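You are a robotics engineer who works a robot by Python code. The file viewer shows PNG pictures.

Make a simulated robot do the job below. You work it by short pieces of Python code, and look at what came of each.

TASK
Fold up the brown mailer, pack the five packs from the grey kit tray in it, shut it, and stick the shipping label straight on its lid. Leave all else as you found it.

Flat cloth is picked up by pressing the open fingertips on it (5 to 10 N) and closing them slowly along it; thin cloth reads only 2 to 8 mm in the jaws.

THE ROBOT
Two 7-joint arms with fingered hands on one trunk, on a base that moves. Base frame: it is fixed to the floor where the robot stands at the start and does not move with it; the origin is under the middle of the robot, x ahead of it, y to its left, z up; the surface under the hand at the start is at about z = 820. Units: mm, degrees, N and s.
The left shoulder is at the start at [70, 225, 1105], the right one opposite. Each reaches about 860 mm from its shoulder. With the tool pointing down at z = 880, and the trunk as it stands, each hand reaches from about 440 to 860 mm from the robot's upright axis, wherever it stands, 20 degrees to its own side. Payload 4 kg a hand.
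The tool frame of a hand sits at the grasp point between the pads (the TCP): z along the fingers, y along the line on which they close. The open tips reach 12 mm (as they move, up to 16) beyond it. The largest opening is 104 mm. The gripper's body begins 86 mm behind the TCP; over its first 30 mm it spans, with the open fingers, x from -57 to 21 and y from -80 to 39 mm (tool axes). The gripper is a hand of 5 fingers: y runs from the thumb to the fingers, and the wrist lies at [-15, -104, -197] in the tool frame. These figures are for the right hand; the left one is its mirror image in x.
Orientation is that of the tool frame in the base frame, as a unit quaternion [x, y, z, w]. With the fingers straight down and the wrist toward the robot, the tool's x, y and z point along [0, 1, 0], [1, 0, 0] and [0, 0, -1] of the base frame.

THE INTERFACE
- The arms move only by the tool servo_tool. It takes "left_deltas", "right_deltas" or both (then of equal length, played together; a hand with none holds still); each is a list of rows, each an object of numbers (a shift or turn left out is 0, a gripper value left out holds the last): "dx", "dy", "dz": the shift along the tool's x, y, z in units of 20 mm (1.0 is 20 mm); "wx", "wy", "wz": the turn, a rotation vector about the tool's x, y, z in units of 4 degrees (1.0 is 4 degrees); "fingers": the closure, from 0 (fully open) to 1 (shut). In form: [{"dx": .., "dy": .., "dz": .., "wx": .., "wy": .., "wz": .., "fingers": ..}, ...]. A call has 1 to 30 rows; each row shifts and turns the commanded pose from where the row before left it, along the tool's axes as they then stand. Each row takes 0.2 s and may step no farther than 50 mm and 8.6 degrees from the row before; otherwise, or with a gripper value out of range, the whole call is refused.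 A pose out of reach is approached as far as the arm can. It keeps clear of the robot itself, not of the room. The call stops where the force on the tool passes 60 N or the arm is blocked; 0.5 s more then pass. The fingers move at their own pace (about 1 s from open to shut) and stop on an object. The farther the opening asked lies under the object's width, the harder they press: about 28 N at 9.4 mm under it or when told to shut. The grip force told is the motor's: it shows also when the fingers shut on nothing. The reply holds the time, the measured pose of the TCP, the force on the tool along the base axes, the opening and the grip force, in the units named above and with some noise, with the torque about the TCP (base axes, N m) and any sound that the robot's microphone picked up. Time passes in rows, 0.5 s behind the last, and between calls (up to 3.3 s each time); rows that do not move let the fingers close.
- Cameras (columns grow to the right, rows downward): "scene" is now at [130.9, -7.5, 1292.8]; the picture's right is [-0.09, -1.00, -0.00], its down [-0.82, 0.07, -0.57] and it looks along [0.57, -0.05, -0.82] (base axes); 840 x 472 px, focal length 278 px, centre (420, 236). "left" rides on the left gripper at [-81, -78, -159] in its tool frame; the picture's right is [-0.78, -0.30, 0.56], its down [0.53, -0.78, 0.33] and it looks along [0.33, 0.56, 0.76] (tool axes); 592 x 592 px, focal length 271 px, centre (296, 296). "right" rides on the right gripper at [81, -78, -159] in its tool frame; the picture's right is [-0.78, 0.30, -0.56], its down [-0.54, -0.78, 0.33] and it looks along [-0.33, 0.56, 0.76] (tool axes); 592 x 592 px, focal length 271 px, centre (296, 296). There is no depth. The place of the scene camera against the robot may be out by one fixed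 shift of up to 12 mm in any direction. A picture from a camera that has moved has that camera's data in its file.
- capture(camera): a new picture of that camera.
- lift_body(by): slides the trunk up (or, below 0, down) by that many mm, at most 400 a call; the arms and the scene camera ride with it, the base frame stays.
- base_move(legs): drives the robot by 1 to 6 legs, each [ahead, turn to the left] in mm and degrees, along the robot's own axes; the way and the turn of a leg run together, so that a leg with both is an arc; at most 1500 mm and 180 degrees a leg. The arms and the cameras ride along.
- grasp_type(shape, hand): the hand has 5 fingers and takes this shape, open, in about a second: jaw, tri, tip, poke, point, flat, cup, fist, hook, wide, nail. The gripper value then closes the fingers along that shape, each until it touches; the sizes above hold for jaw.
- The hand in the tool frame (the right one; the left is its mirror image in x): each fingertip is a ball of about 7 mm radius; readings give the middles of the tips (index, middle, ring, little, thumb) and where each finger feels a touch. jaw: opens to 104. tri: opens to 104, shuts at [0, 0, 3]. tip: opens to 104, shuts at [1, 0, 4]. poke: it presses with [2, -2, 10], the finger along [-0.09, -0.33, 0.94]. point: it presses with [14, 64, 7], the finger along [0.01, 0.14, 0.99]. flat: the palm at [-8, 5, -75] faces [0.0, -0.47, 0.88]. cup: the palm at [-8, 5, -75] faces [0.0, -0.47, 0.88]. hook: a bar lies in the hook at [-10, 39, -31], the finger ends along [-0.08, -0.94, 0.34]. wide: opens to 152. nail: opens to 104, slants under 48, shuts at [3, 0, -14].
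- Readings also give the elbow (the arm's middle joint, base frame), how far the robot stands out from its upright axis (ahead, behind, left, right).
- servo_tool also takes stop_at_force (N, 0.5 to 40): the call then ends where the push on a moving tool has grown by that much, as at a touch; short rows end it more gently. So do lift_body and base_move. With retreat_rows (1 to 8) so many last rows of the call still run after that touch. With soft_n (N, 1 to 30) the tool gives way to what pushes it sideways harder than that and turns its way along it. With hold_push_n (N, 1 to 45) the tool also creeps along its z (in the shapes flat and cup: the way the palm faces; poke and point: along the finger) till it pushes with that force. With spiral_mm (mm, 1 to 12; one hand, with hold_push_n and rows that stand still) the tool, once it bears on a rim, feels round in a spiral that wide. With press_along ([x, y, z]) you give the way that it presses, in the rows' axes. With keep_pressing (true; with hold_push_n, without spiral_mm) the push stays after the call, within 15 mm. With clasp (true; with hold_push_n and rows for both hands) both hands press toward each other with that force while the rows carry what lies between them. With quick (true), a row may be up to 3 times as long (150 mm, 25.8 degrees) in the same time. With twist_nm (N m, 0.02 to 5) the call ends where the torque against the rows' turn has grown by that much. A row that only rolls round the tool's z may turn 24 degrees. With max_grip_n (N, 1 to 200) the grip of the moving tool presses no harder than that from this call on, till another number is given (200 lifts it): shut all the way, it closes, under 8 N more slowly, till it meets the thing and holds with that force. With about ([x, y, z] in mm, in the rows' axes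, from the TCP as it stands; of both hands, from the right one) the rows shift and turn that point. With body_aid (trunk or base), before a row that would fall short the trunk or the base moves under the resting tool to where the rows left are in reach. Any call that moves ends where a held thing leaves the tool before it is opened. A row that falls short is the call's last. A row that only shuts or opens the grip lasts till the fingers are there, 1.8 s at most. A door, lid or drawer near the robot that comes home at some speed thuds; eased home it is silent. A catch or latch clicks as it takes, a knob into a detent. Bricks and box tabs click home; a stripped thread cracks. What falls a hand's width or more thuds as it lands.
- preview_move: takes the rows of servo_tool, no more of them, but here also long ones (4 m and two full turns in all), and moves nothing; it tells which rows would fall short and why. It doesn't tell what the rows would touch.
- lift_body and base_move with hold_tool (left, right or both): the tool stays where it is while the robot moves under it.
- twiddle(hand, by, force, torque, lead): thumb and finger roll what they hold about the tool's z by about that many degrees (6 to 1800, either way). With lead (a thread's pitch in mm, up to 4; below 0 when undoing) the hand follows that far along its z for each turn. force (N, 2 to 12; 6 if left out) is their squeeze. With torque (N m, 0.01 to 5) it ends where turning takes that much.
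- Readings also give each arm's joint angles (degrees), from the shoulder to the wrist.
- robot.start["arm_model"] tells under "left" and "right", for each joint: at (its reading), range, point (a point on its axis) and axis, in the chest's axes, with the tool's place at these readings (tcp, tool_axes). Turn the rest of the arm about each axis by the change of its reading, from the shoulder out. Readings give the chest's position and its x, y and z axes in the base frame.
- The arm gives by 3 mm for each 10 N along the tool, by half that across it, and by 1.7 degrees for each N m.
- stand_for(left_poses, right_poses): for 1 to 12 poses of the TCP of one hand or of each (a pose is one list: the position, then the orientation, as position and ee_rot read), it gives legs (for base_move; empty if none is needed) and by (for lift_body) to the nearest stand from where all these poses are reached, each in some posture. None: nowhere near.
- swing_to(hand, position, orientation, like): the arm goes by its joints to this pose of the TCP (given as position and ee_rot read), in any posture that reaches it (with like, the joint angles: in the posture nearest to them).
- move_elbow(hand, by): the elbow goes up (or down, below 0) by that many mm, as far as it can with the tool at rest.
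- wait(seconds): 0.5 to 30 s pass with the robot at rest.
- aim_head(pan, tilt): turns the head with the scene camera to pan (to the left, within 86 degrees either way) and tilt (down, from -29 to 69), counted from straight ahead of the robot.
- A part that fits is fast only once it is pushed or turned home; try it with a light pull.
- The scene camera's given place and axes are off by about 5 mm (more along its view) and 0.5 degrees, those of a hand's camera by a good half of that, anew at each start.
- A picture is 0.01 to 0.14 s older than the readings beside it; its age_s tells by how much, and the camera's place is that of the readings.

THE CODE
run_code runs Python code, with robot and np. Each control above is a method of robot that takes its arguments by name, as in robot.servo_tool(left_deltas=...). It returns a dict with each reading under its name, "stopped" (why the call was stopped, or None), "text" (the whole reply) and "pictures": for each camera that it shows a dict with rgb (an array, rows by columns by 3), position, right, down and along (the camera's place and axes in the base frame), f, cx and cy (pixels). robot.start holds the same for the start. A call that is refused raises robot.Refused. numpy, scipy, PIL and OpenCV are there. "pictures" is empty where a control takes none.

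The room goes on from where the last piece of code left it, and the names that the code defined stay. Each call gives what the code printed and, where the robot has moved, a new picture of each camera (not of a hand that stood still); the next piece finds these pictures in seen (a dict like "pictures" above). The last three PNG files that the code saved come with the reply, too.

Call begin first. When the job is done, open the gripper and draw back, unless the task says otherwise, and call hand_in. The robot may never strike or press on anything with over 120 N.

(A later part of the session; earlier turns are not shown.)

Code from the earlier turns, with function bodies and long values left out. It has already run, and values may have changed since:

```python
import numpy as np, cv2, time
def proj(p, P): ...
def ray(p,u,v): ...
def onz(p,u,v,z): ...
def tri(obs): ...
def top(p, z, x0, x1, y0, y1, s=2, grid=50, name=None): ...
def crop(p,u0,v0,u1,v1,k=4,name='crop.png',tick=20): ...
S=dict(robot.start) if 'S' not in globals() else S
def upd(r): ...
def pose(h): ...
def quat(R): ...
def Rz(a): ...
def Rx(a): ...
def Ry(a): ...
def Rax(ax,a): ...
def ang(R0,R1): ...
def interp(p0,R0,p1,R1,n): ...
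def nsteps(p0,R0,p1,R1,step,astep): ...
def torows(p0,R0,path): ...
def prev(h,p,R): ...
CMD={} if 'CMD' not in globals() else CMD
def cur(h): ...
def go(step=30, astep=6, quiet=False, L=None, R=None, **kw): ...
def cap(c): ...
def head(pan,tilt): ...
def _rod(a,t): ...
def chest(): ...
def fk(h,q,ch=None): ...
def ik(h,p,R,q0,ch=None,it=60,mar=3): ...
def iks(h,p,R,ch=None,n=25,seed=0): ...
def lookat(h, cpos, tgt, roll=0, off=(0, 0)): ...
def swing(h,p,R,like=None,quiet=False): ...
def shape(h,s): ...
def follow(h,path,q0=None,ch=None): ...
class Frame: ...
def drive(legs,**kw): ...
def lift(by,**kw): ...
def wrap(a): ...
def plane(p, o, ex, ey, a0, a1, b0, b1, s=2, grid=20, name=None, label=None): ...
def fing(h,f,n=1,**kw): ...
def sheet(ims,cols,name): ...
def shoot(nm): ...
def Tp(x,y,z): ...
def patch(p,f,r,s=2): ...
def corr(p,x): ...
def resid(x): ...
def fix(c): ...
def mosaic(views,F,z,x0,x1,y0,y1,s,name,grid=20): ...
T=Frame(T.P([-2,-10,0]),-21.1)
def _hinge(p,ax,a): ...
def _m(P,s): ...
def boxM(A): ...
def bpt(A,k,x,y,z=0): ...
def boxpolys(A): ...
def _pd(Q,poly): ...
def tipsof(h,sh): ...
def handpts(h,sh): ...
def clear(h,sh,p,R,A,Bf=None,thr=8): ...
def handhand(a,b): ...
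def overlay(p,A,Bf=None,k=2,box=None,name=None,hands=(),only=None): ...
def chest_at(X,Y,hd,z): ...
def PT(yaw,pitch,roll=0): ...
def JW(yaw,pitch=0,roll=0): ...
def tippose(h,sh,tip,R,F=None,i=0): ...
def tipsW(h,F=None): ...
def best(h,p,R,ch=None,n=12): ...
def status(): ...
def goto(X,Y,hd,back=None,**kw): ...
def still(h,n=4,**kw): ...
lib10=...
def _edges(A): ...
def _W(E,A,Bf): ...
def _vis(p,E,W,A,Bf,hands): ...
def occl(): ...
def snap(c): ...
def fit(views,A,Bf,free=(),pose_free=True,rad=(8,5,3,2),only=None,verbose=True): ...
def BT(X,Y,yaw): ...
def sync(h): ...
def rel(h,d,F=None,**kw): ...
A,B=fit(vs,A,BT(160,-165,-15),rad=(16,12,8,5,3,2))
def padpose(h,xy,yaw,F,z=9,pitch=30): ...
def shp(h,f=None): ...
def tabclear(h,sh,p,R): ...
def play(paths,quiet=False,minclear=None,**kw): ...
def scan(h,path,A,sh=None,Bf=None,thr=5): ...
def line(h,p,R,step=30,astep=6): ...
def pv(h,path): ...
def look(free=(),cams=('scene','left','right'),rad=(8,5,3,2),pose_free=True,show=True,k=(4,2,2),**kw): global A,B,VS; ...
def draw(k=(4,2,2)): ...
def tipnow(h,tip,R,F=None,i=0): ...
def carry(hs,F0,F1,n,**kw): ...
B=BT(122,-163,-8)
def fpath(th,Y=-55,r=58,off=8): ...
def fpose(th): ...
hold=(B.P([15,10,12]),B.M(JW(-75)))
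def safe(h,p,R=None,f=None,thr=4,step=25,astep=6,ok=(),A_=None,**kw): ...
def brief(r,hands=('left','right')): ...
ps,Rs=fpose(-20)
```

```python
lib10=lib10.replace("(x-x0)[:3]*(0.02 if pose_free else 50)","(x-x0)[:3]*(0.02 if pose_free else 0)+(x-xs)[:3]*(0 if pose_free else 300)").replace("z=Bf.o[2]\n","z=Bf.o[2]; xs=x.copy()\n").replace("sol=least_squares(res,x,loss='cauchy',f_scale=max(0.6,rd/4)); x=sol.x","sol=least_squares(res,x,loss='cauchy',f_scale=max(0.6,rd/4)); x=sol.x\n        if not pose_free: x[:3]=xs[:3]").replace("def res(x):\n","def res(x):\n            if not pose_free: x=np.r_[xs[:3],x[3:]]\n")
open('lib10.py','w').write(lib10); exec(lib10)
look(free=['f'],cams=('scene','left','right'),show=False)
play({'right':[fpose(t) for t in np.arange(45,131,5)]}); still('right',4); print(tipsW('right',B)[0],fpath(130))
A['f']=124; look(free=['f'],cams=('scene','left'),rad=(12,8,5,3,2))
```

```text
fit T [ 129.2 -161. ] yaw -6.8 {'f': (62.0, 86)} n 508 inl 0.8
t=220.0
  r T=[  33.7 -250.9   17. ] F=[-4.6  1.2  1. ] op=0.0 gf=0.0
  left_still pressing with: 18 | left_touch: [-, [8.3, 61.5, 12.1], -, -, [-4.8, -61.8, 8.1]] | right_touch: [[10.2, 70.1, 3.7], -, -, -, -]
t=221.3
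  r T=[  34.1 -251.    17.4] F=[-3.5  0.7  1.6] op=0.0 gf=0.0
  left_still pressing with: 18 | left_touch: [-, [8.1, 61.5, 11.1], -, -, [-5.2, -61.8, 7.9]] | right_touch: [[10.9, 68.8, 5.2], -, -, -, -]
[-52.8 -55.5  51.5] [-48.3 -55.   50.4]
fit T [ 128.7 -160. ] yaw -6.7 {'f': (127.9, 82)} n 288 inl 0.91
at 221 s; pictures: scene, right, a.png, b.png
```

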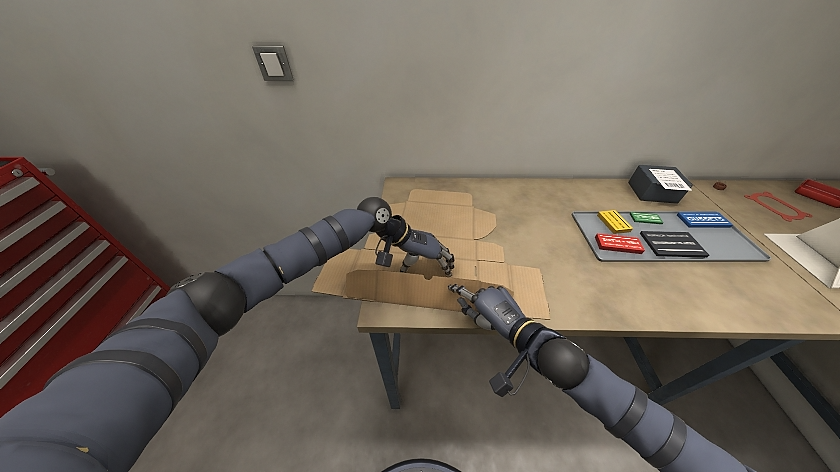

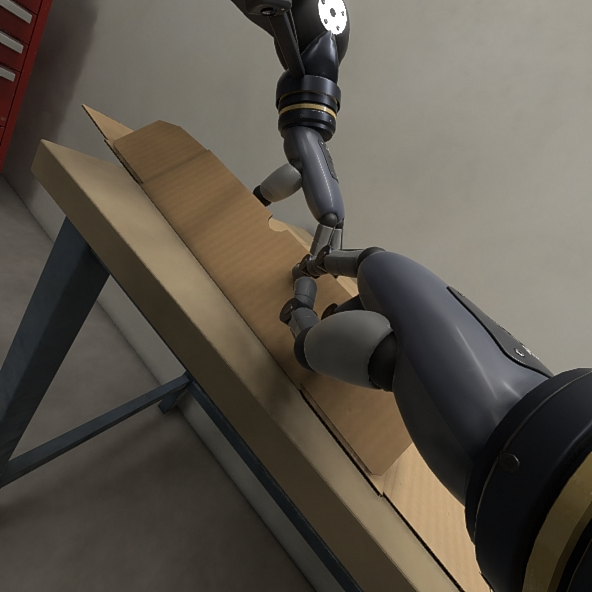

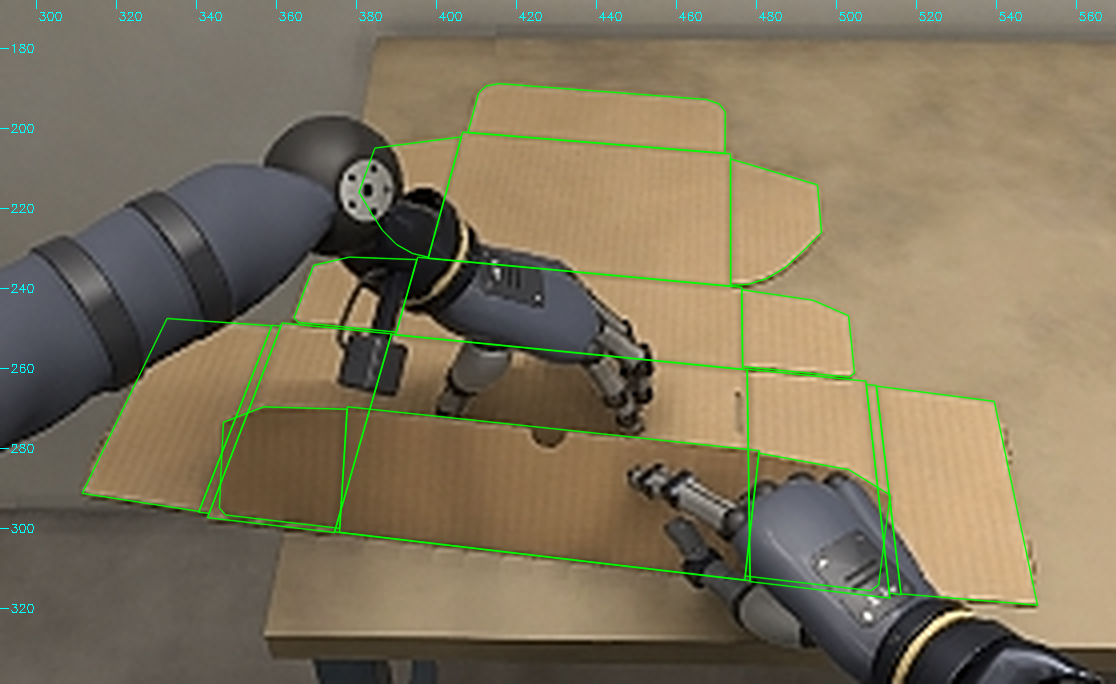

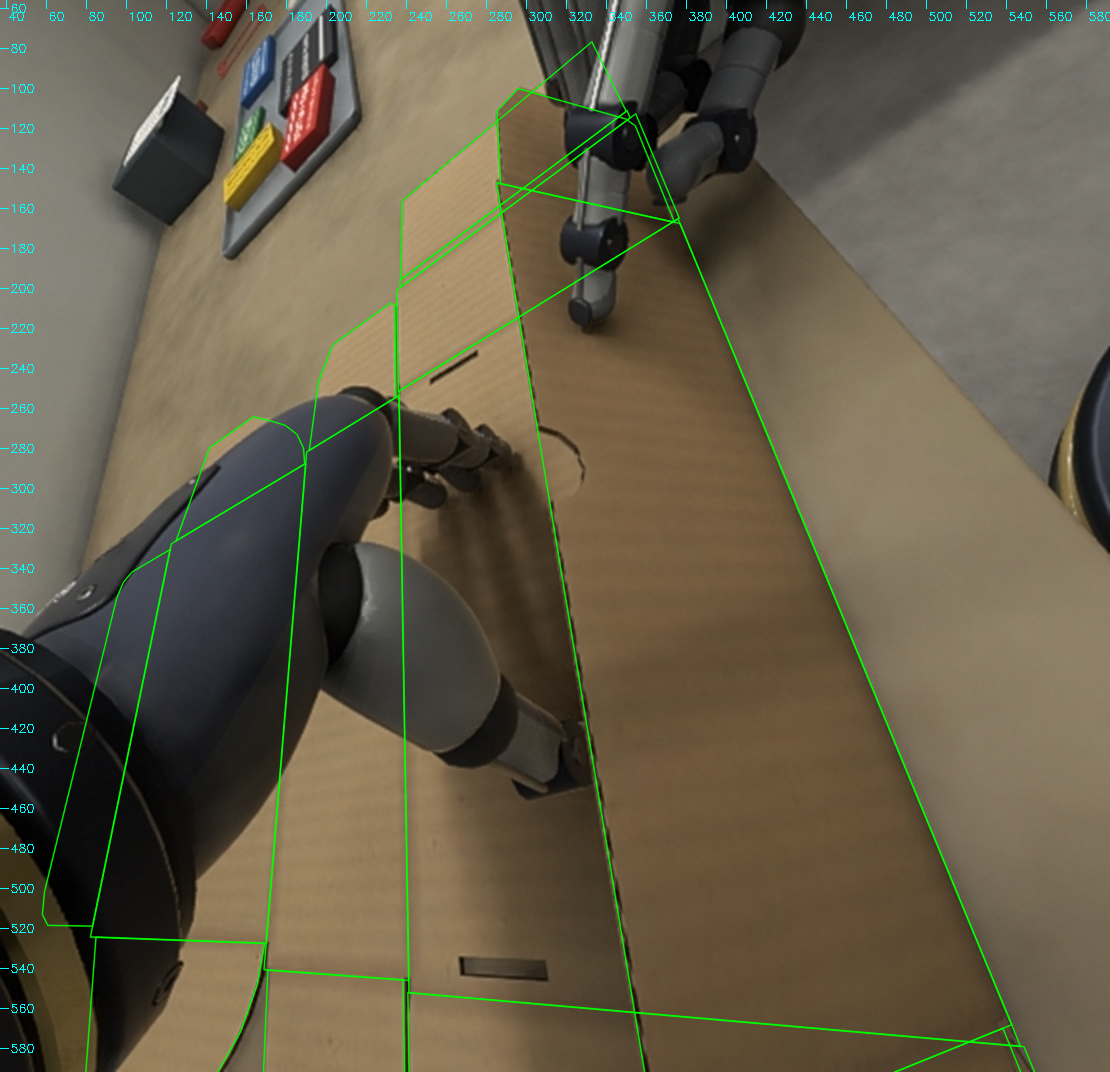

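```python
play({'right':[fpose(t) for t in np.arange(125,59,-5)]})
A['f']=95; look(free=['f'],cams=('scene','left','right'),rad=(16,10,5,3,2),show=False)
upd(robot.wait(seconds=10))
look(free=['f'],cams=('scene','left','right'),rad=(5,3,2),show=False); overlay(VS[1],A,k=2,name='a.png');
```

```text
t=226.5
  r T=[ -21.2 -237.3   -1.4] F=[-0.3 -0.6 -0.2] op=95.9 gf=0.1
  left_still pressing with: 18 | left_touch: [-, [8.0, 62.7, 11.1], -, -, [-5.2, -62.1, 7.5]]
fit T [ 128.9 -160.8] yaw -6.6 {'f': (95.7, 92)} n 433 inl 0.83
fit T [ 128.6 -160.8] yaw -6.6 {'f': (95.7, 97)} n 442 inl 0.84
at 239 s; pictures: scene, right, a.png
```

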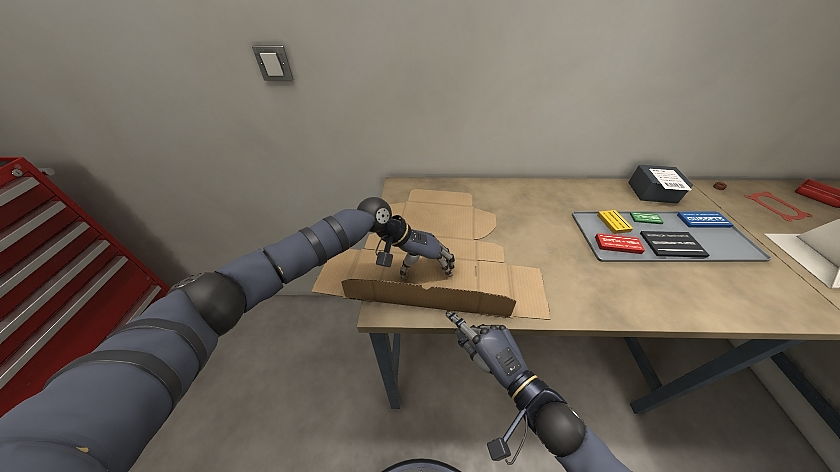

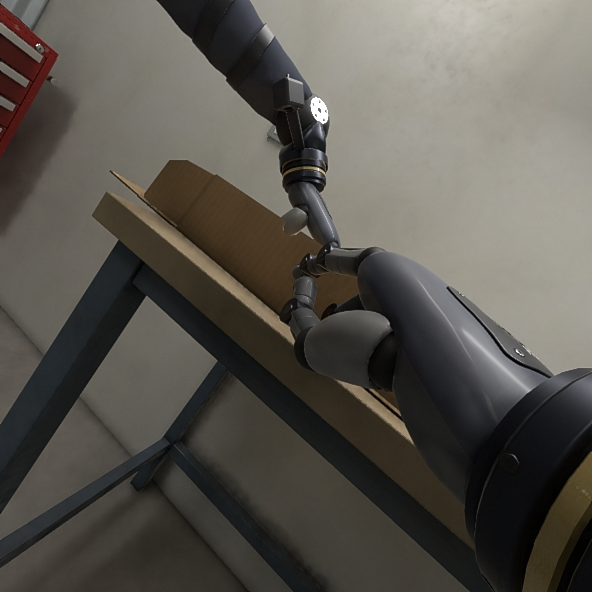

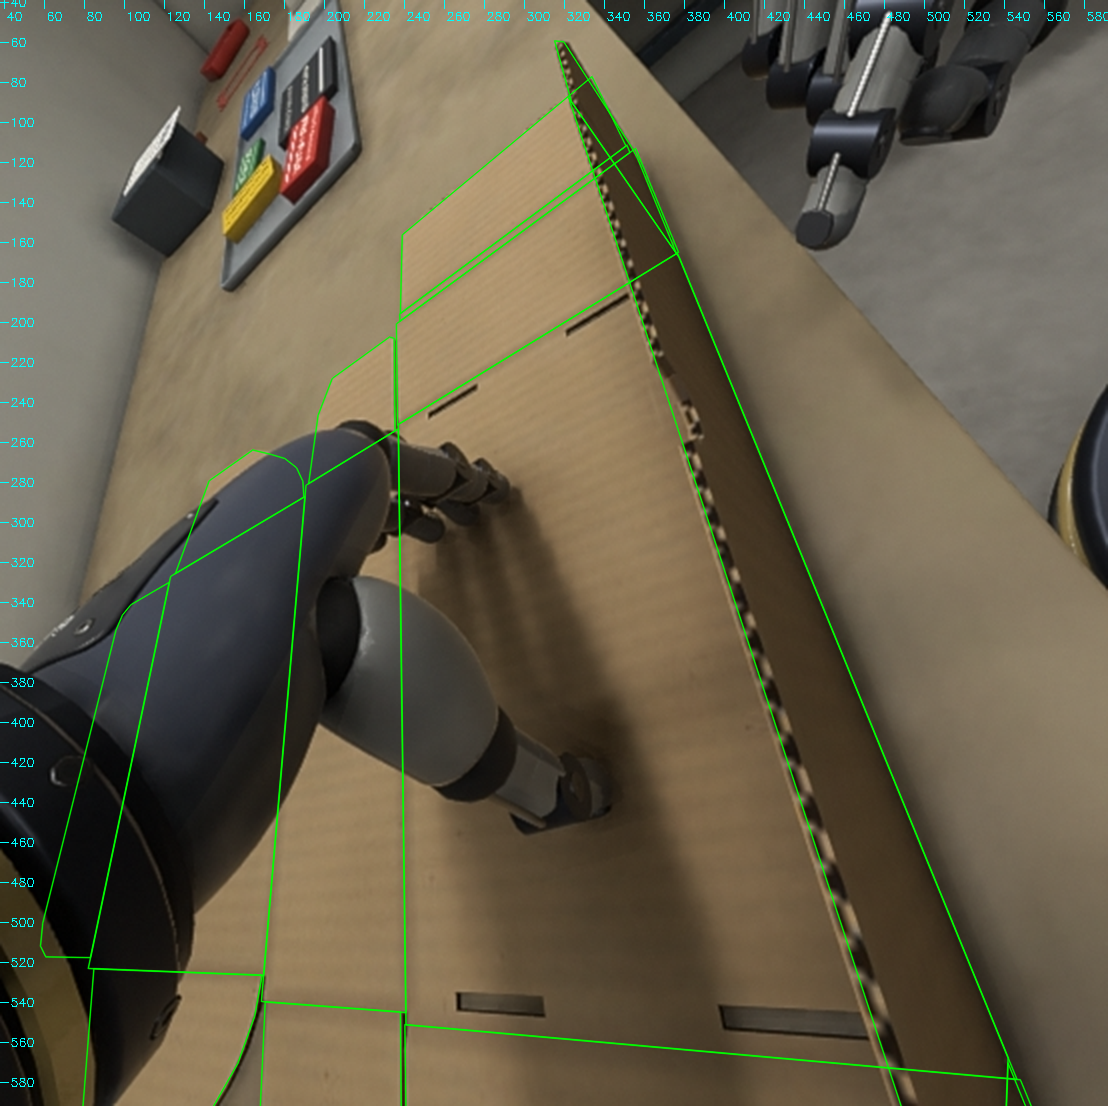

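```python
safe('right',pose('right')[0]+B.R@[-30,-20,110]); 
CMD.pop('left',None); rel('left',[0,0,110]); safe('left',T.P([60,120,200]),T.M(JW(-45)),f=0.0)
shape('right','jaw')
def wallgrip(k,Y,r,h='right'):
    # tool pose for a pinch on the front wall, fingers inside
    th=A['f']; return B.P(bpt(A,'f',-79.5-r,Y)),B.M(JW(0,-(th-90)))
pg_,Rg=wallgrip('f',-30,48)
safe('right',pg_+[0,0,90],Rg,f=0.5)
look(free=['f'],show=False); pg_,Rg=wallgrip('f',-30,48); sync('right')
safe('right',pg_,Rg,f=0.5,step=15); sync('right'); print(tipsW('right',B)); status()
```

```text
preview right OK
t=242.2
  r T=[ -54.1 -256.3  108. ] F=[ 0.5  0.4 -0.2] op=95.9 gf=0.1
  left_still pressing with: 18 | left_touch: [-, [8.1, 62.3, 10.5], -, -, [-4.4, -61.8, 8.4]]
!! off left [ -2.4   0.7 -13.9] 1.8
t=243.6
  l T=[ 138.1 -152.7  108. ] F=[0.3 0.3 0.7] op=96.8 gf=0.1
preview left OK
t=246.6
  l T=[ 64.4 119.1 198.9] F=[-0.6  1.   0.2] op=96.8 gf=0.1
right jaw None [[5.9, 59.1, 2.1], [-10.9, 55.2, 4.0], [-26.5, 49.6, 2.6], [-44.4, 44.4, -13.3], [0.9, -54.5, 3.2]]
preview right OK
t=250.5
  r T=[  54.2 -183.1  136.2] F=[-0.8  0.1 -0.2] op=51.0 gf=0.0
fit T [ 127.2 -158.2] yaw -6.8 {'f': (94.5, 97)} n 582 inl 0.83
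preview right OK
t=255.3
  r T=[  46.8 -177.6   50.3] F=[ 0.   0.8 -0.8] op=51.0 gf=0.0
[[ -45.2  -23.2   44.5]
 [ -45.2  -40.    44. ]
 [ -43.8  -55.9   48.3]
 [ -41.   -70.9   59.5]
 [-111.6  -29.6   50.7]]
robot T [-430.9 -150.2] 1.2 chest z 1206.7
  left T [ 64.8 119.5 199.1] q [65.8, 69.4, -59.2, 112.6, 89.1, -63.6, -6.2] el [-248.4  382.3  341.2] jaw
  right T [  46.6 -177.6   50.7] q [40.5, 18.4, -59.9, 112.1, 14.7, -103.6, 69.6] el [-141.2 -457.8  150.4] jaw
at 256 s; pictures: scene, right, left
```

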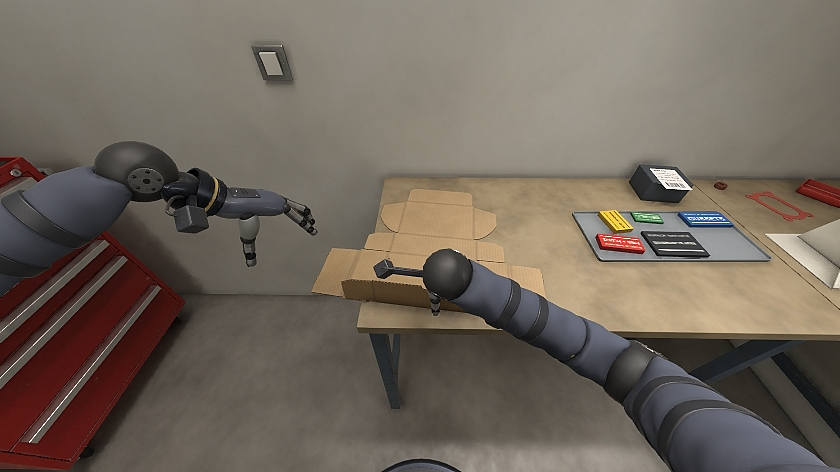

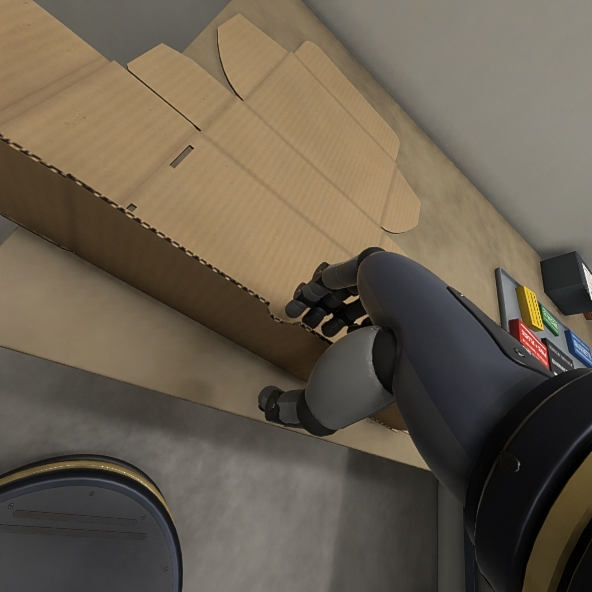

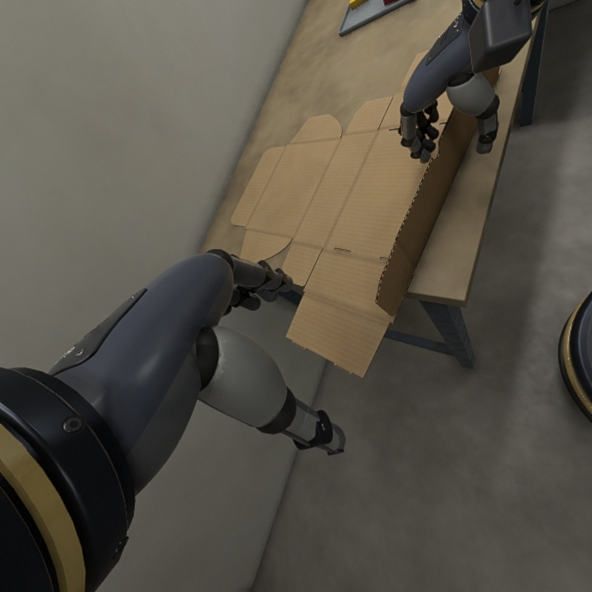

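```python
fing('right',1.0,n=2); print(S['right_fingertips'])
look(free=['f'],show=False)
B1=BT(125,-140,22)
r=carry(('right',),B,B1,15); B=B1
look(free=['f'],rad=(16,10,5,3,2),show=False); overlay(VS[0],A,k=4,name='a.png');
```

```text
t=260.5
  r T=[  46.4 -177.2   50.9] F=[ 0.2 -0.1  0.2] op=0.1 gf=27.6
  right_touch: [[6.3, -0.6, 4.1], [-8.2, -2.1, 4.3], [-28.3, -3.3, 0.9], [-42.1, -4.2, -12.3], [0.4, -3.9, 1.8]]
[[6.3, 2.6, 4.1], [-8.9, 3.7, 2.9], [-28.0, 2.5, 0.8], [-43.8, 1.1, -13.1], [0.2, -8.7, 2.1]]
fit T [ 122.3 -163. ] yaw -10.0 {'f': (92.5, 72)} n 584 inl 0.92
t=266.1
  r T=[  69.7 -191.9   49.5] F=[-0.3 -1.1  0.9] op=0.1 gf=27.8
  right_touch: [[7.2, 3.2, 5.6], [-8.8, -4.1, 2.0], -, -, [1.0, -3.5, 2.5]]
fit T [ 130.  -156.1] yaw 21.8 {'f': (95.1, 21)} n 153 inl 0.63
at 266 s; pictures: scene, right, a.png
```

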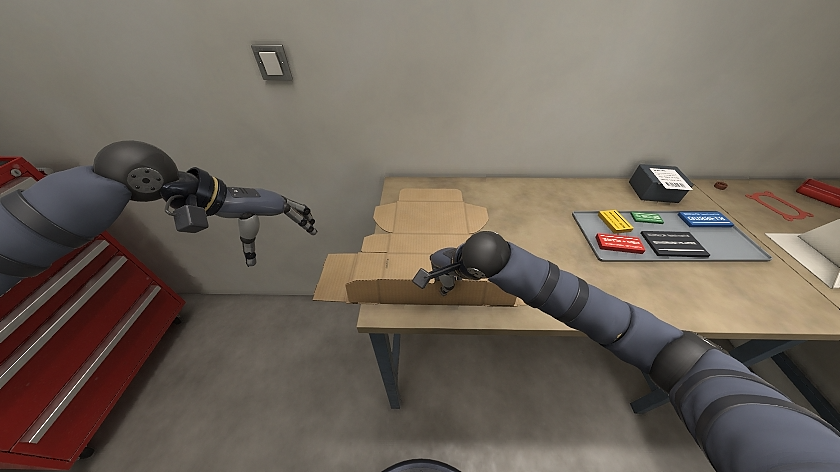

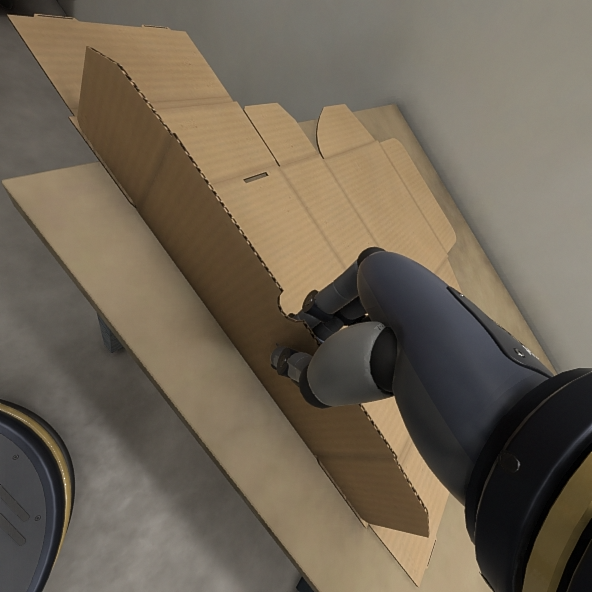

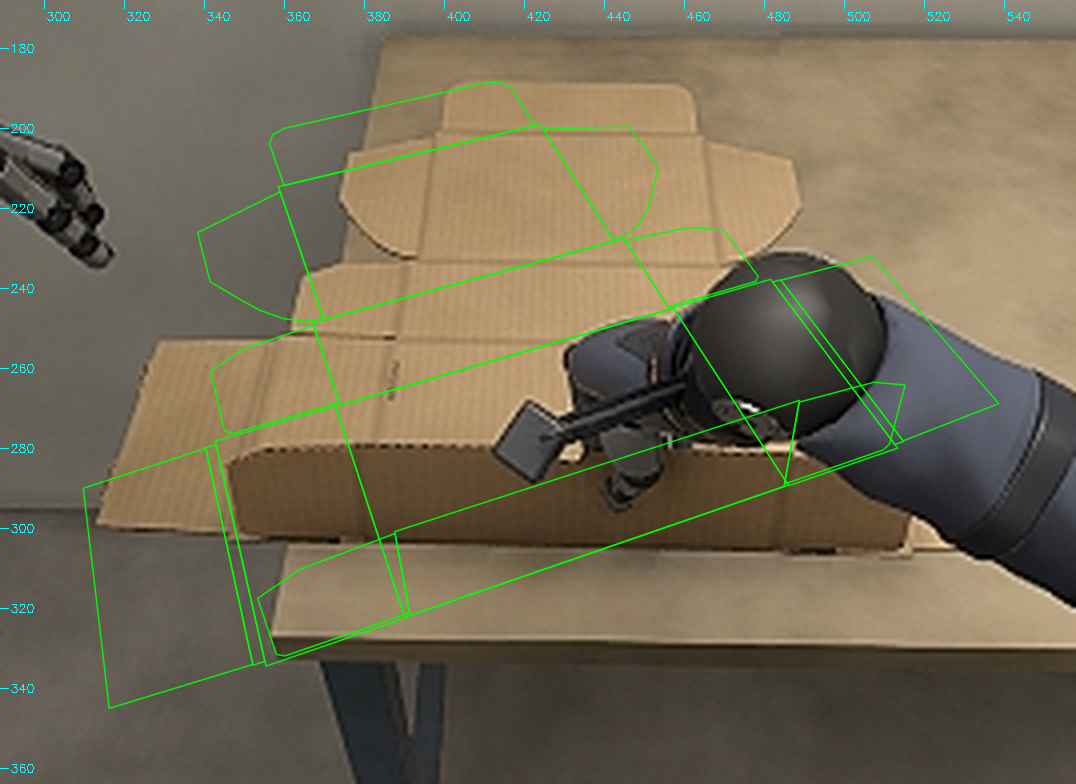

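```python
B=BT(142,-155,0); look(free=['f'],rad=(16,10,5,3,2),show=False); overlay(VS[0],A,k=4,name='a.png')
print('pinch in B',B.ip(pose('right')[0]))
Rl=T.M(JW(-45)); pl=B.P([105,240,-8])
safe('left',pl+[0,0,80],Rl,f=1.0); sync('left')
safe('left',pl,Rl); print(tipsW('left',B)); print(clear('left',1.0,*pose('left'),A,thr=40))
```

```text
fit T [ 131.7 -158.5] yaw 5.7 {'f': (102.1, 113)} n 622 inl 0.91
pinch in B [-65.1 -27.2  49.5]
preview left OK
t=272.5
  l T=[215.2  87.8  73.2] F=[-0.1 -0.5  0.4] op=39.0 gf=0.1
  right_touch: [[7.9, 1.6, 5.4], [-8.6, -3.4, 3.3], [-24.8, -7.2, -2.0], -, [-1.1, -3.6, 2.0]]
preview left OK
t=274.7
  l T=[212.5  94.5  -7.6] F=[ 0.1 -0.4  0.3] op=0.0 gf=28.7
  right_touch: [[7.8, 1.5, 5.4], [-9.1, -2.8, 2.7], [-25.3, -8.2, -1.8], -, [-0.9, -3.4, 3.2]]
[[103.1 236.4 -11.7]
 [113.6 248.5 -10.6]
 [129.  257.7  -9.4]
 [143.  266.    4.5]
 [104.9 244.1  -8.6]]
[('ebl', 'index2', 19), ('sl', 'index2', 32), ('rl', 'index3', 31), ('il', 'thumb2', 12)]
at 275 s; pictures: scene, left, a.png
```

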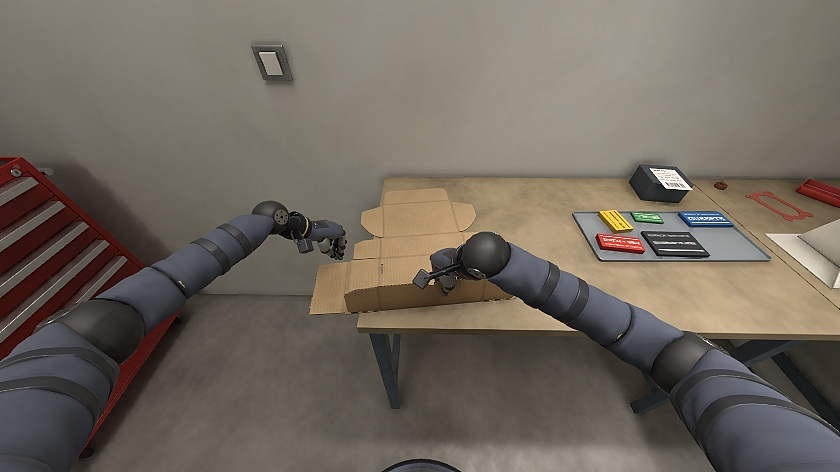

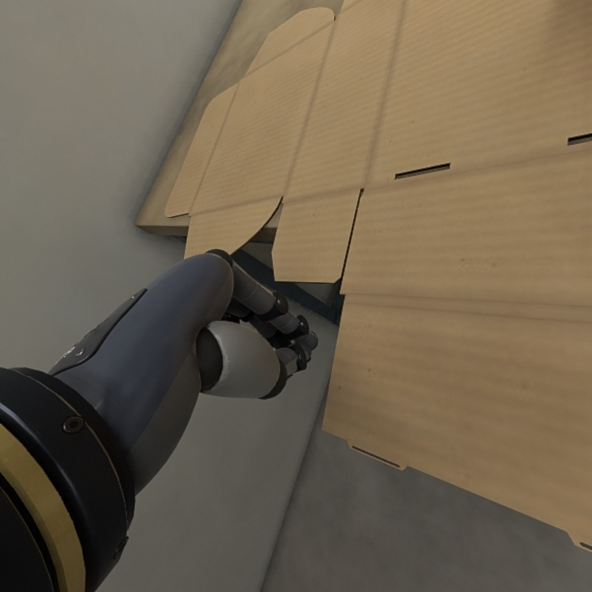

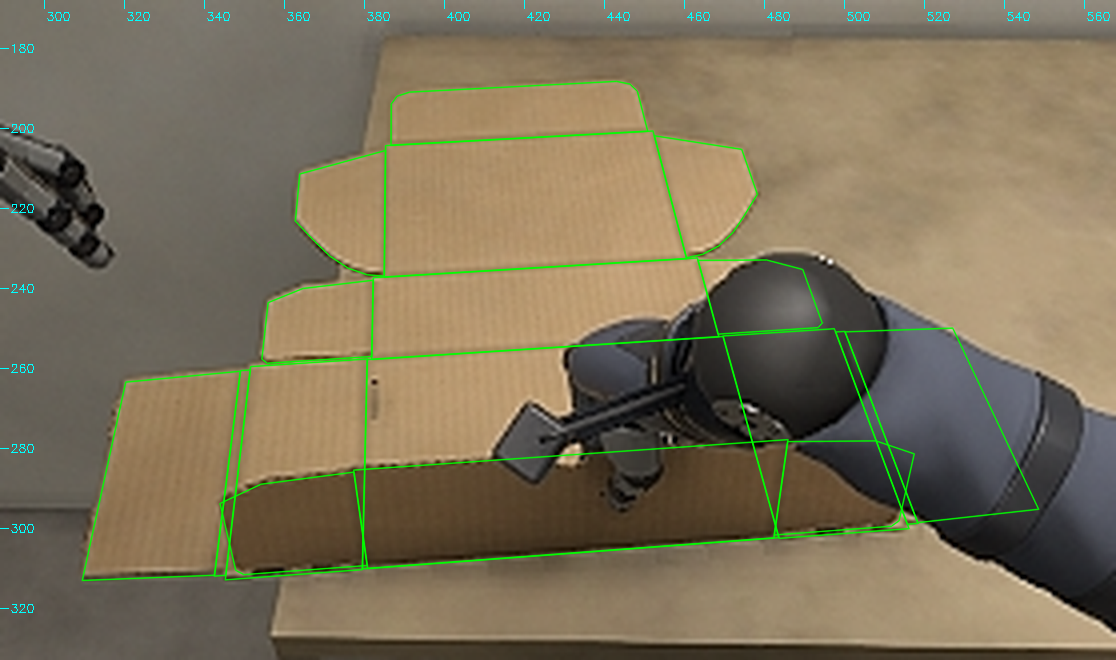

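```python
look(free=['f'],rad=(16,10,5,3,2),show=False)
pr_,Rr_=pose('right'); relp=B.ip(pr_); print(relp, 'hand yaw',np.degrees(np.arctan2(*(T.iM(Rr_)[:2,1][::-1]))))
Bt=BT(125,-125,50); n=24; pa={'left':[],'right':[]}
pl0,Rl0=cur('left'); l0=B.ip(pl0)
Rr1=Bt.M(JW(6,-4))
for k in range(1,n+1):
    f=k/n; F=Frame(B.o+(Bt.o-B.o)*f,B.yaw+(Bt.yaw-B.yaw)*f); g=min(1,f*3)
    pa['right'].append((F.P(relp),interp(pr_,Rr_,pr_,Rr1,n)[k-1][1]))
    pa['left'].append((F.P(l0*(1-g)+g*np.array([95,245,-8])),T.M(JW(-45+25*f))))
print(min(handhand(('left',1.0,*a),('right',1.0,*b)) for a,b in zip(pa['left'],pa['right'])))
if pv('left',pa['left']) and pv('right',pa['right']):
    play(pa); B=Bt; look(free=['f'],rad=(16,10,5,3,2),show=False); overlay(VS[0],A,k=4,name='a.png')
```

```text
fit T [ 131.3 -157.2] yaw 6.7 {'f': (101.0, 74)} n 519 inl 0.88
[-65.5 -27.3  49.6] hand yaw 25.159074431634416
(214, 'cam', 'cam')
preview left OK
preview right OK
t=280.0
  l T=[  0.4 107.3  -8.4] F=[-1.   0.4 -1.2] op=0.0 gf=25.0
  r T=[ 103.8 -194.    49.5] F=[-1.  -0.2  2.3] op=0.1 gf=27.7
  right_touch: [[7.1, -0.7, 4.3], [-10.7, -1.6, 3.3], [-24.5, -3.9, -3.4], [-41.1, -4.9, -13.2], [-2.5, -3.9, 3.1]]
fit T [ 128.7 -126.1] yaw 47.7 {'f': (101.7, 71)} n 520 inl 0.91
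at 280 s; pictures: scene, right, left, a.png
```

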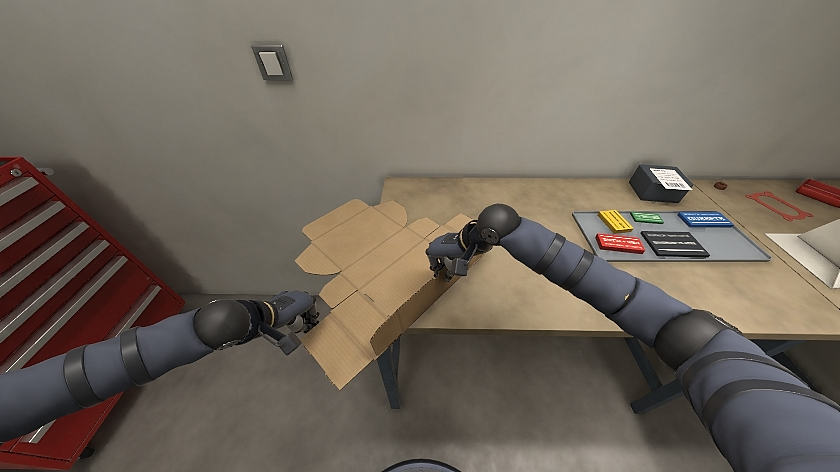

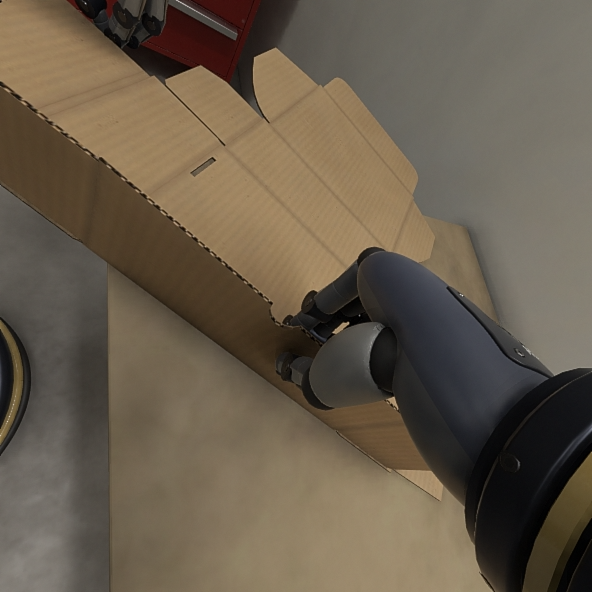

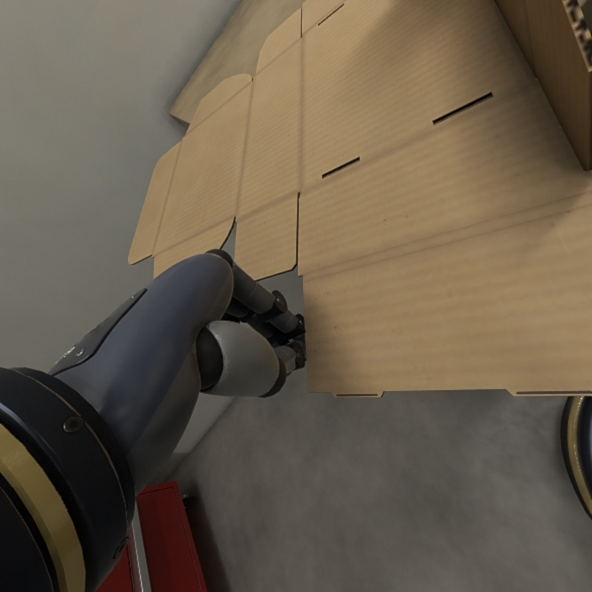

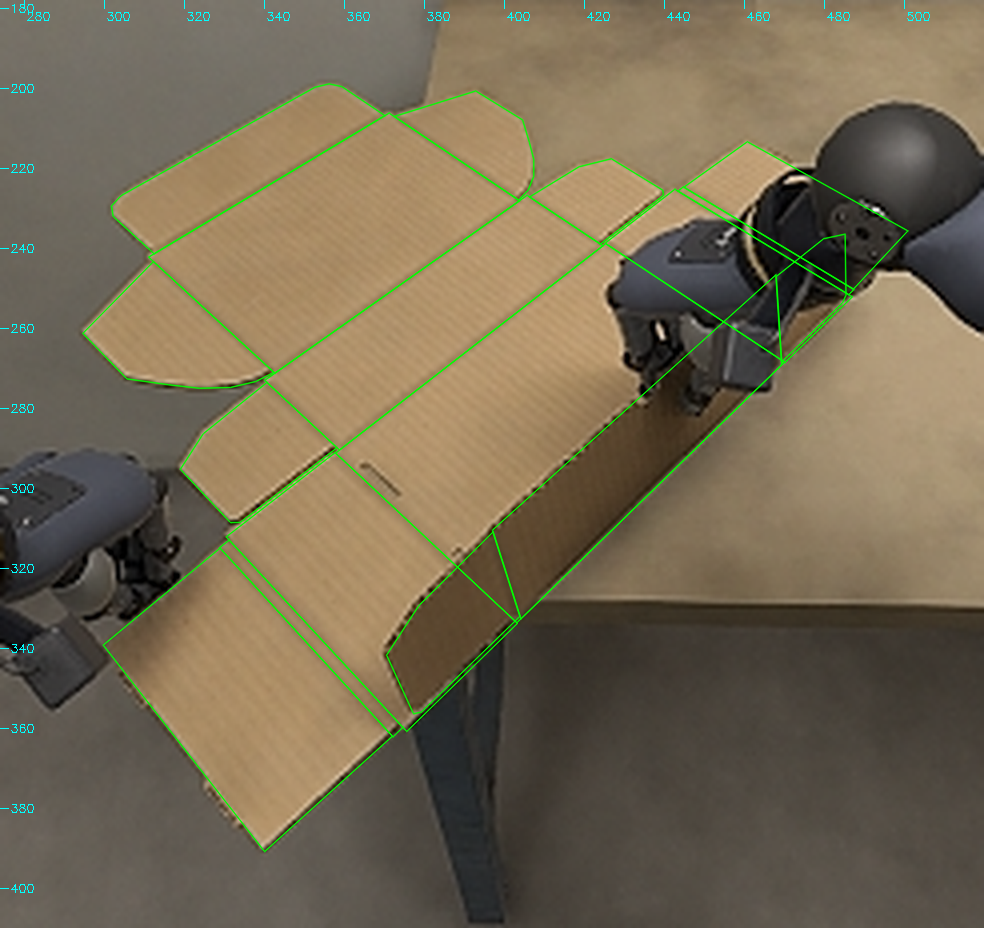

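```python
A['f']=96
res=[]
for yaw in(20,40,60,80):
  for c in(0,0.25,0.45):
    for X in(-40,-30,-20,-10,0):
        p,R=B.P([X,0,12]),B.M(JW(yaw)); cl=[x for x in clear('right',c,p,R,dict(f=96,b=120),thr=60) if x[0] not in('floor','table','sl','sr')]
        m=min(cl,key=lambda a:a[2]); res.append((m[2],yaw,c,X,m))
for r in sorted(res,reverse=True)[:14]: print(r)
def bpath(th,Y=80,r=58,off=8.5):
    t=np.radians(th); return np.array([79.5+r*np.cos(t)+off*np.sin(t),Y,r*np.sin(t)-off*np.cos(t)+0.8])
def bpose(th): return tippose('left','point',bpath(th),PT(-128,np.interp(th,[0,40,120],[-20,-10,15])))
ths=list(range(-20,126,5)); path=[bpose(t) for t in ths]
print(scan('left',path,[dict(f=96,b=max(0,t)) for t in ths],'point',thr=15))
for st in [None,(-350,-50,0,1150),(-330,0,-10,1150),(-300,30,-15,1150)]:
    ch=chest_at(*st) if st else None
    print(st,[best('left',*bpose(t),ch) for t in(-20,50,125)],best('right',B.P([-20,0,12]),B.M(JW(50)),ch))
```

```text
(-2, 40, 0.45, -30, ('b', 'little1', -2))
(-4, 20, 0.45, -30, ('f', 'thumb1', -4))
(-5, 40, 0.25, -30, ('lid', 'little1', -5))
(-6, 20, 0.45, -20, ('b', 'little1', -6))
(-6, 20, 0.25, -30, ('f', 'thumb1', -6))
(-7, 40, 0, -30, ('lid', 'little1', -7))
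(-9, 20, 0.45, -10, ('b', 'ring1', -9))
(-9, 20, 0.25, -10, ('b', 'middle1', -9))
(-9, 20, 0.25, -20, ('lid', 'little1', -9))
(-9, 20, 0, -10, ('lid', 'palm', -9))
(-9, 20, 0, -20, ('lid', 'little1', -9))
(-9, 20, 0, -30, ('f', 'thumb2', -9))
(-10, 40, 0.45, -20, ('lid', 'palm', -10))
(-10, 40, 0.25, -20, ('lid', 'palm', -10))
{'b': ('index2', -5, 4), 'lid': ('index2', -4, 4), 'ebl': ('index1', 5, 4), 'wl': ('index1', -4, 4)}
None [None, None, (39, [30, 30, -28, 58, 125, -76, -100], 'el', [-212, 234, 141])] (39, [54, 16, -59, 70, 82, -72, -58], 'el', [-91, -446, 203])
(-350, -50, 0, 1150) [None, (44, [35, 36, -64, 61, -2, 71, 51], 'el', [-113, 356, 110]), (48, [11, 29, -20, 96, 110, -61, -79], 'el', [-204, 328, 47])] (41, [51, 39, -58, 100, 89, -74, -49], 'el', [-65, -468, 170])
(-330, 0, -10, 1150) [(23, [22, 21, -39, 36, -13, 92, 44], 'el', [-73, 289, 46]), (54, [21, 46, -55, 77, 1, 61, 44], 'el', [-85, 414, 109]), (36, [42, 61, -81, 108, 9, 25, 42], 'el', [-56, 465, 201])] (36, [53, 32, -60, 95, 90, -79, -56], 'el', [-96, -435, 165])
(-300, 30, -15, 1150) [(30, [10, 24, -32, 52, -14, 85, 42], 'el', [-72, 332, 33]), (57, [11, 49, -49, 87, 4, 55, 38], 'el', [-58, 447, 109]), (28, [11, 60, -50, 116, -17, 19, 60], 'el', [-56, 486, 158])] (35, [53, 32, -60, 97, 91, -80, -58], 'el', [-105, -423, 164])
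at 280 s; pictures: none, as the robot has not moved
```

```python
rel('left',B.R.T@np.zeros(3)+T.iv(B.R@[20,0,0])); 
go(R=(None,B.M(JW(0,-4))),quiet=True); fing('right',0.5,n=2)
go(L=(pose('left')[0]+[0,0,190],None),R=(pose('right')[0]+[0,0,160],None))
shape('left','point')
goto(-345,0,-10); lift(1160-S['chest position'][2]); head(10,52)
A['f']=96; look(free=['f'],rad=(16,10,5,3,2),show=False); overlay(VS[0],A,k=3,name='a.png'); status()
```

```text
t=280.7
  l T=[ 15.1 121.5  -9.6] F=[-0.4 -1.1  0.6] op=0.0 gf=27.9
  right_touch: [[7.8, -0.7, 5.3], [-10.5, -2.1, 3.3], [-26.2, -4.1, -2.4], [-41.0, -3.7, -13.0], [-3.8, -4.2, 3.4]]
t=283.2
  r T=[ 104.6 -193.8   47.4] F=[-0.1 -0.   1. ] op=52.1 gf=0.1
t=285.1
  l T=[ 13.9 125.4 176.7] F=[ 0.7 -0.7 -0.3] op=0.0 gf=27.6
  r T=[ 101.9 -194.4  207.2] F=[0.5 0.4 0.6] op=52.1 gf=0.1
left point None [[-13.7, 66.2, -2.3], [8.7, -8.2, -51.6], [25.4, -10.7, -59.1], [37.1, -9.8, -61.3], [-17.7, 33.0, -27.6]]
legs [[0.0, 59.0], [173.0, 0.0], [0.0, -70.0]]
drive None [63.5, 659.1, -33.0]
robot T [-348.2   -0.6] -11.9 chest z 1210.6
  left T [149.3 165.1 176.6] q [50.4, 76.8, -49.8, 130.3, 65.6, -64.4, 32.4] el [-91.  498.3 340.7] point
  right T [ 163.8 -167.2  207.7] q [64.6, 29.2, -52.7, 104.7, 63.2, -85.8, 15.2] el [ -86.2 -437.6  275.3] jaw
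lift None [61.4, 657.7, 1158.6]
fit T [ 133.2 -122.4] yaw 46.2 {'f': (95.1, 81)} n 628 inl 0.88
robot T [-348.2   -0.6] -11.9 chest z 1158.6
  left T [149.4 166.4 125.6] q [50.2, 76.8, -49.5, 130.4, 65.7, -64.4, 32.3] el [-95.7 499.2 290.3] point
  right T [ 162.9 -166.8  156.3] q [64.8, 29.2, -52.8, 104.6, 63.3, -85.7, 15.3] el [ -89.2 -436.1  224.1] jaw
at 297 s; pictures: scene, right, left, a.png
```

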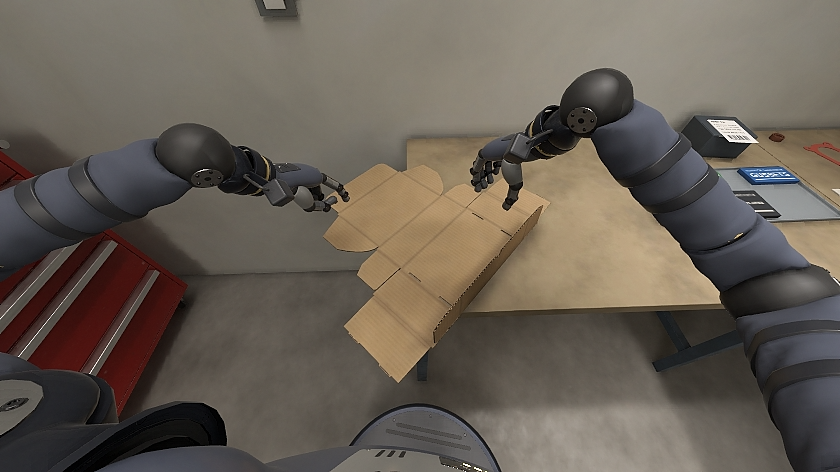

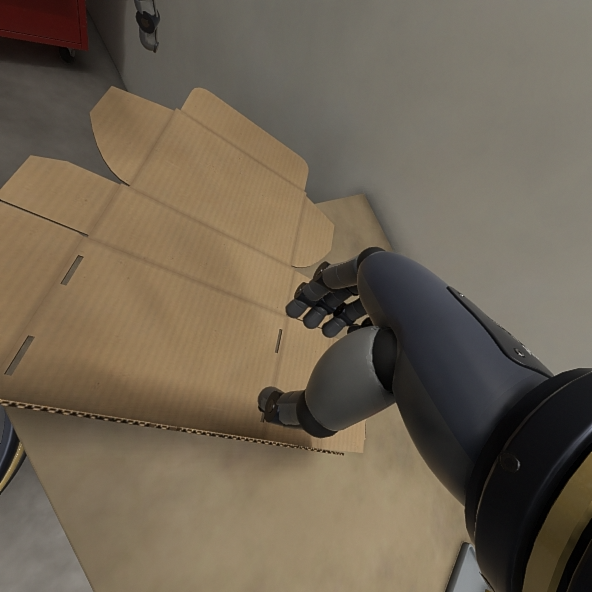

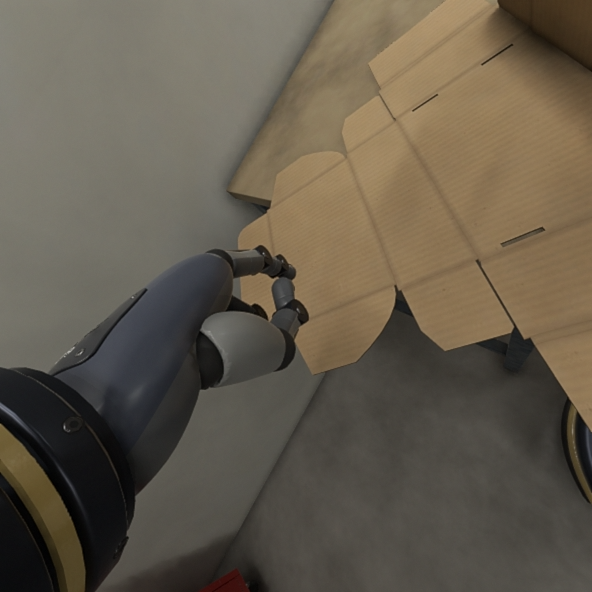

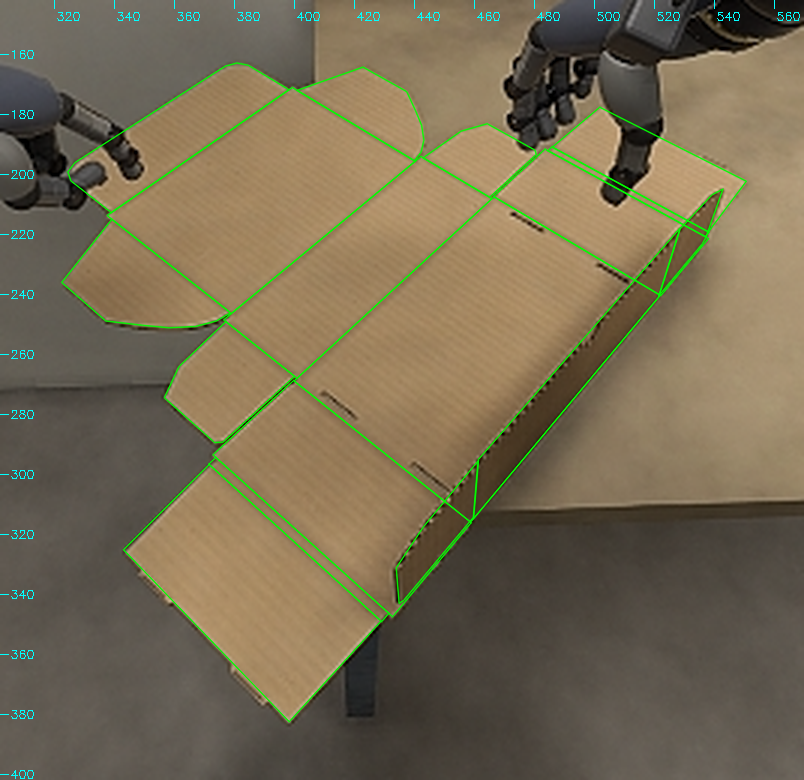

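```python
def hold(h,X,Y,yaw,c,N=20,z0=110,pitch=0,roll=0):
    R=B.M(JW(yaw,pitch,roll)); p=B.P([X,Y,0])
    if B.ip(cur(h)[0])[2]>z0-5: safe(h,p+[0,0,z0],R,f=c,quiet=True)
    safe(h,p+[0,0,28],R,f=c,step=15,quiet=True,thr=2); sync(h)
    go(**{h[0].upper():(p+[0,0,4],R)},step=2,stop_at_force=3,quiet=True)
    still(h,8,hold_push_n=N,keep_pressing=True); print(tipsW(h,B))
hold('right',-27,20,30,0.45,22)
ps,Rs=bpose(-22)
pre=ps+B.R@[20,190,-20]
safe('left',pre+[0,0,200],Rs); safe('left',pre,Rs); sync('left'); safe('left',ps+[0,0,-20],Rs); sync('left'); safe('left',ps,Rs)
print(tipsW('left',B)[0],bpath(-22)); status()
print(pv('left',[bpose(t) for t in range(-20,126,5)]))
```

```text
preview right OK
preview right OK
t=302.8 STOP stopped in row 10 (right hand): the force on the tool changed by as much as was asked; the
  r T=[  99.1 -127.5   14.8] F=[0.5 0.5 0. ] op=57.4 gf=0.0
t=304.9
  r T=[  99.9 -128.    14.3] F=[-1.6 -0.5 19.5] op=59.3 gf=0.1
  right_still pressing with: 22 | right_touch: [-, [-7.6, 34.6, 11.8], -, -, [4.7, -42.0, 12.6]]
[[  1.5  44.1  10.9]
 [  8.6  27.7  10.7]
 [ 17.3  15.2  14.8]
 [ 26.9   2.3  26.8]
 [-58.9   1.9  12.1]]
preview left OK
t=310.0
  l T=[ 56.9 183.6  85.5] F=[ 0.9 -0.2  0.1] op=95.8 gf=0.0
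  right_still pressing with: 22 | right_touch: [[10.3, 38.8, 11.4], [-6.7, 34.9, 10.6], -, -, [4.3, -42.0, 11.4]]
preview left OK
t=312.2
  l T=[  52.8  182.7 -116.4] F=[-0.4 -0.1  1.1] op=95.8 gf=0.0
  right_still pressing with: 22 | right_touch: [[10.1, 40.1, 11.4], [-6.2, 33.5, 10.9], -, -, [4.2, -41.8, 10.6]]
preview left left hand would fall short: row 6, 7, 8 (row 6: joint 6 at its end (1 is at the shoulder); short by 24.0 mm and 0.0 degrees; the last pose is in reach with the trunk moved by -100.0 mm; with body_aid the robot looks for a place from which the rows are in reach)
Traceback (most recent call last):
  File "code45", line 11, in <module>
    safe('left',pre+[0,0,200],Rs); safe('left',pre,Rs); sync('left'); safe('left',ps+[0,0,-20],Rs); sync('left'); safe('left',ps,Rs)
                                                                      ~~~~^^^^^^^^^^^^^^^^^^^^^^^^
  File "code34", line 9, in safe
    if not pv(h,pa): raise RuntimeError('out of reach')
                     ^^^^^^^^^^^^^^^^^^^^^^^^^^^^^^^^^^
RuntimeError: out of reach
at 314 s; pictures: scene, right, left
```

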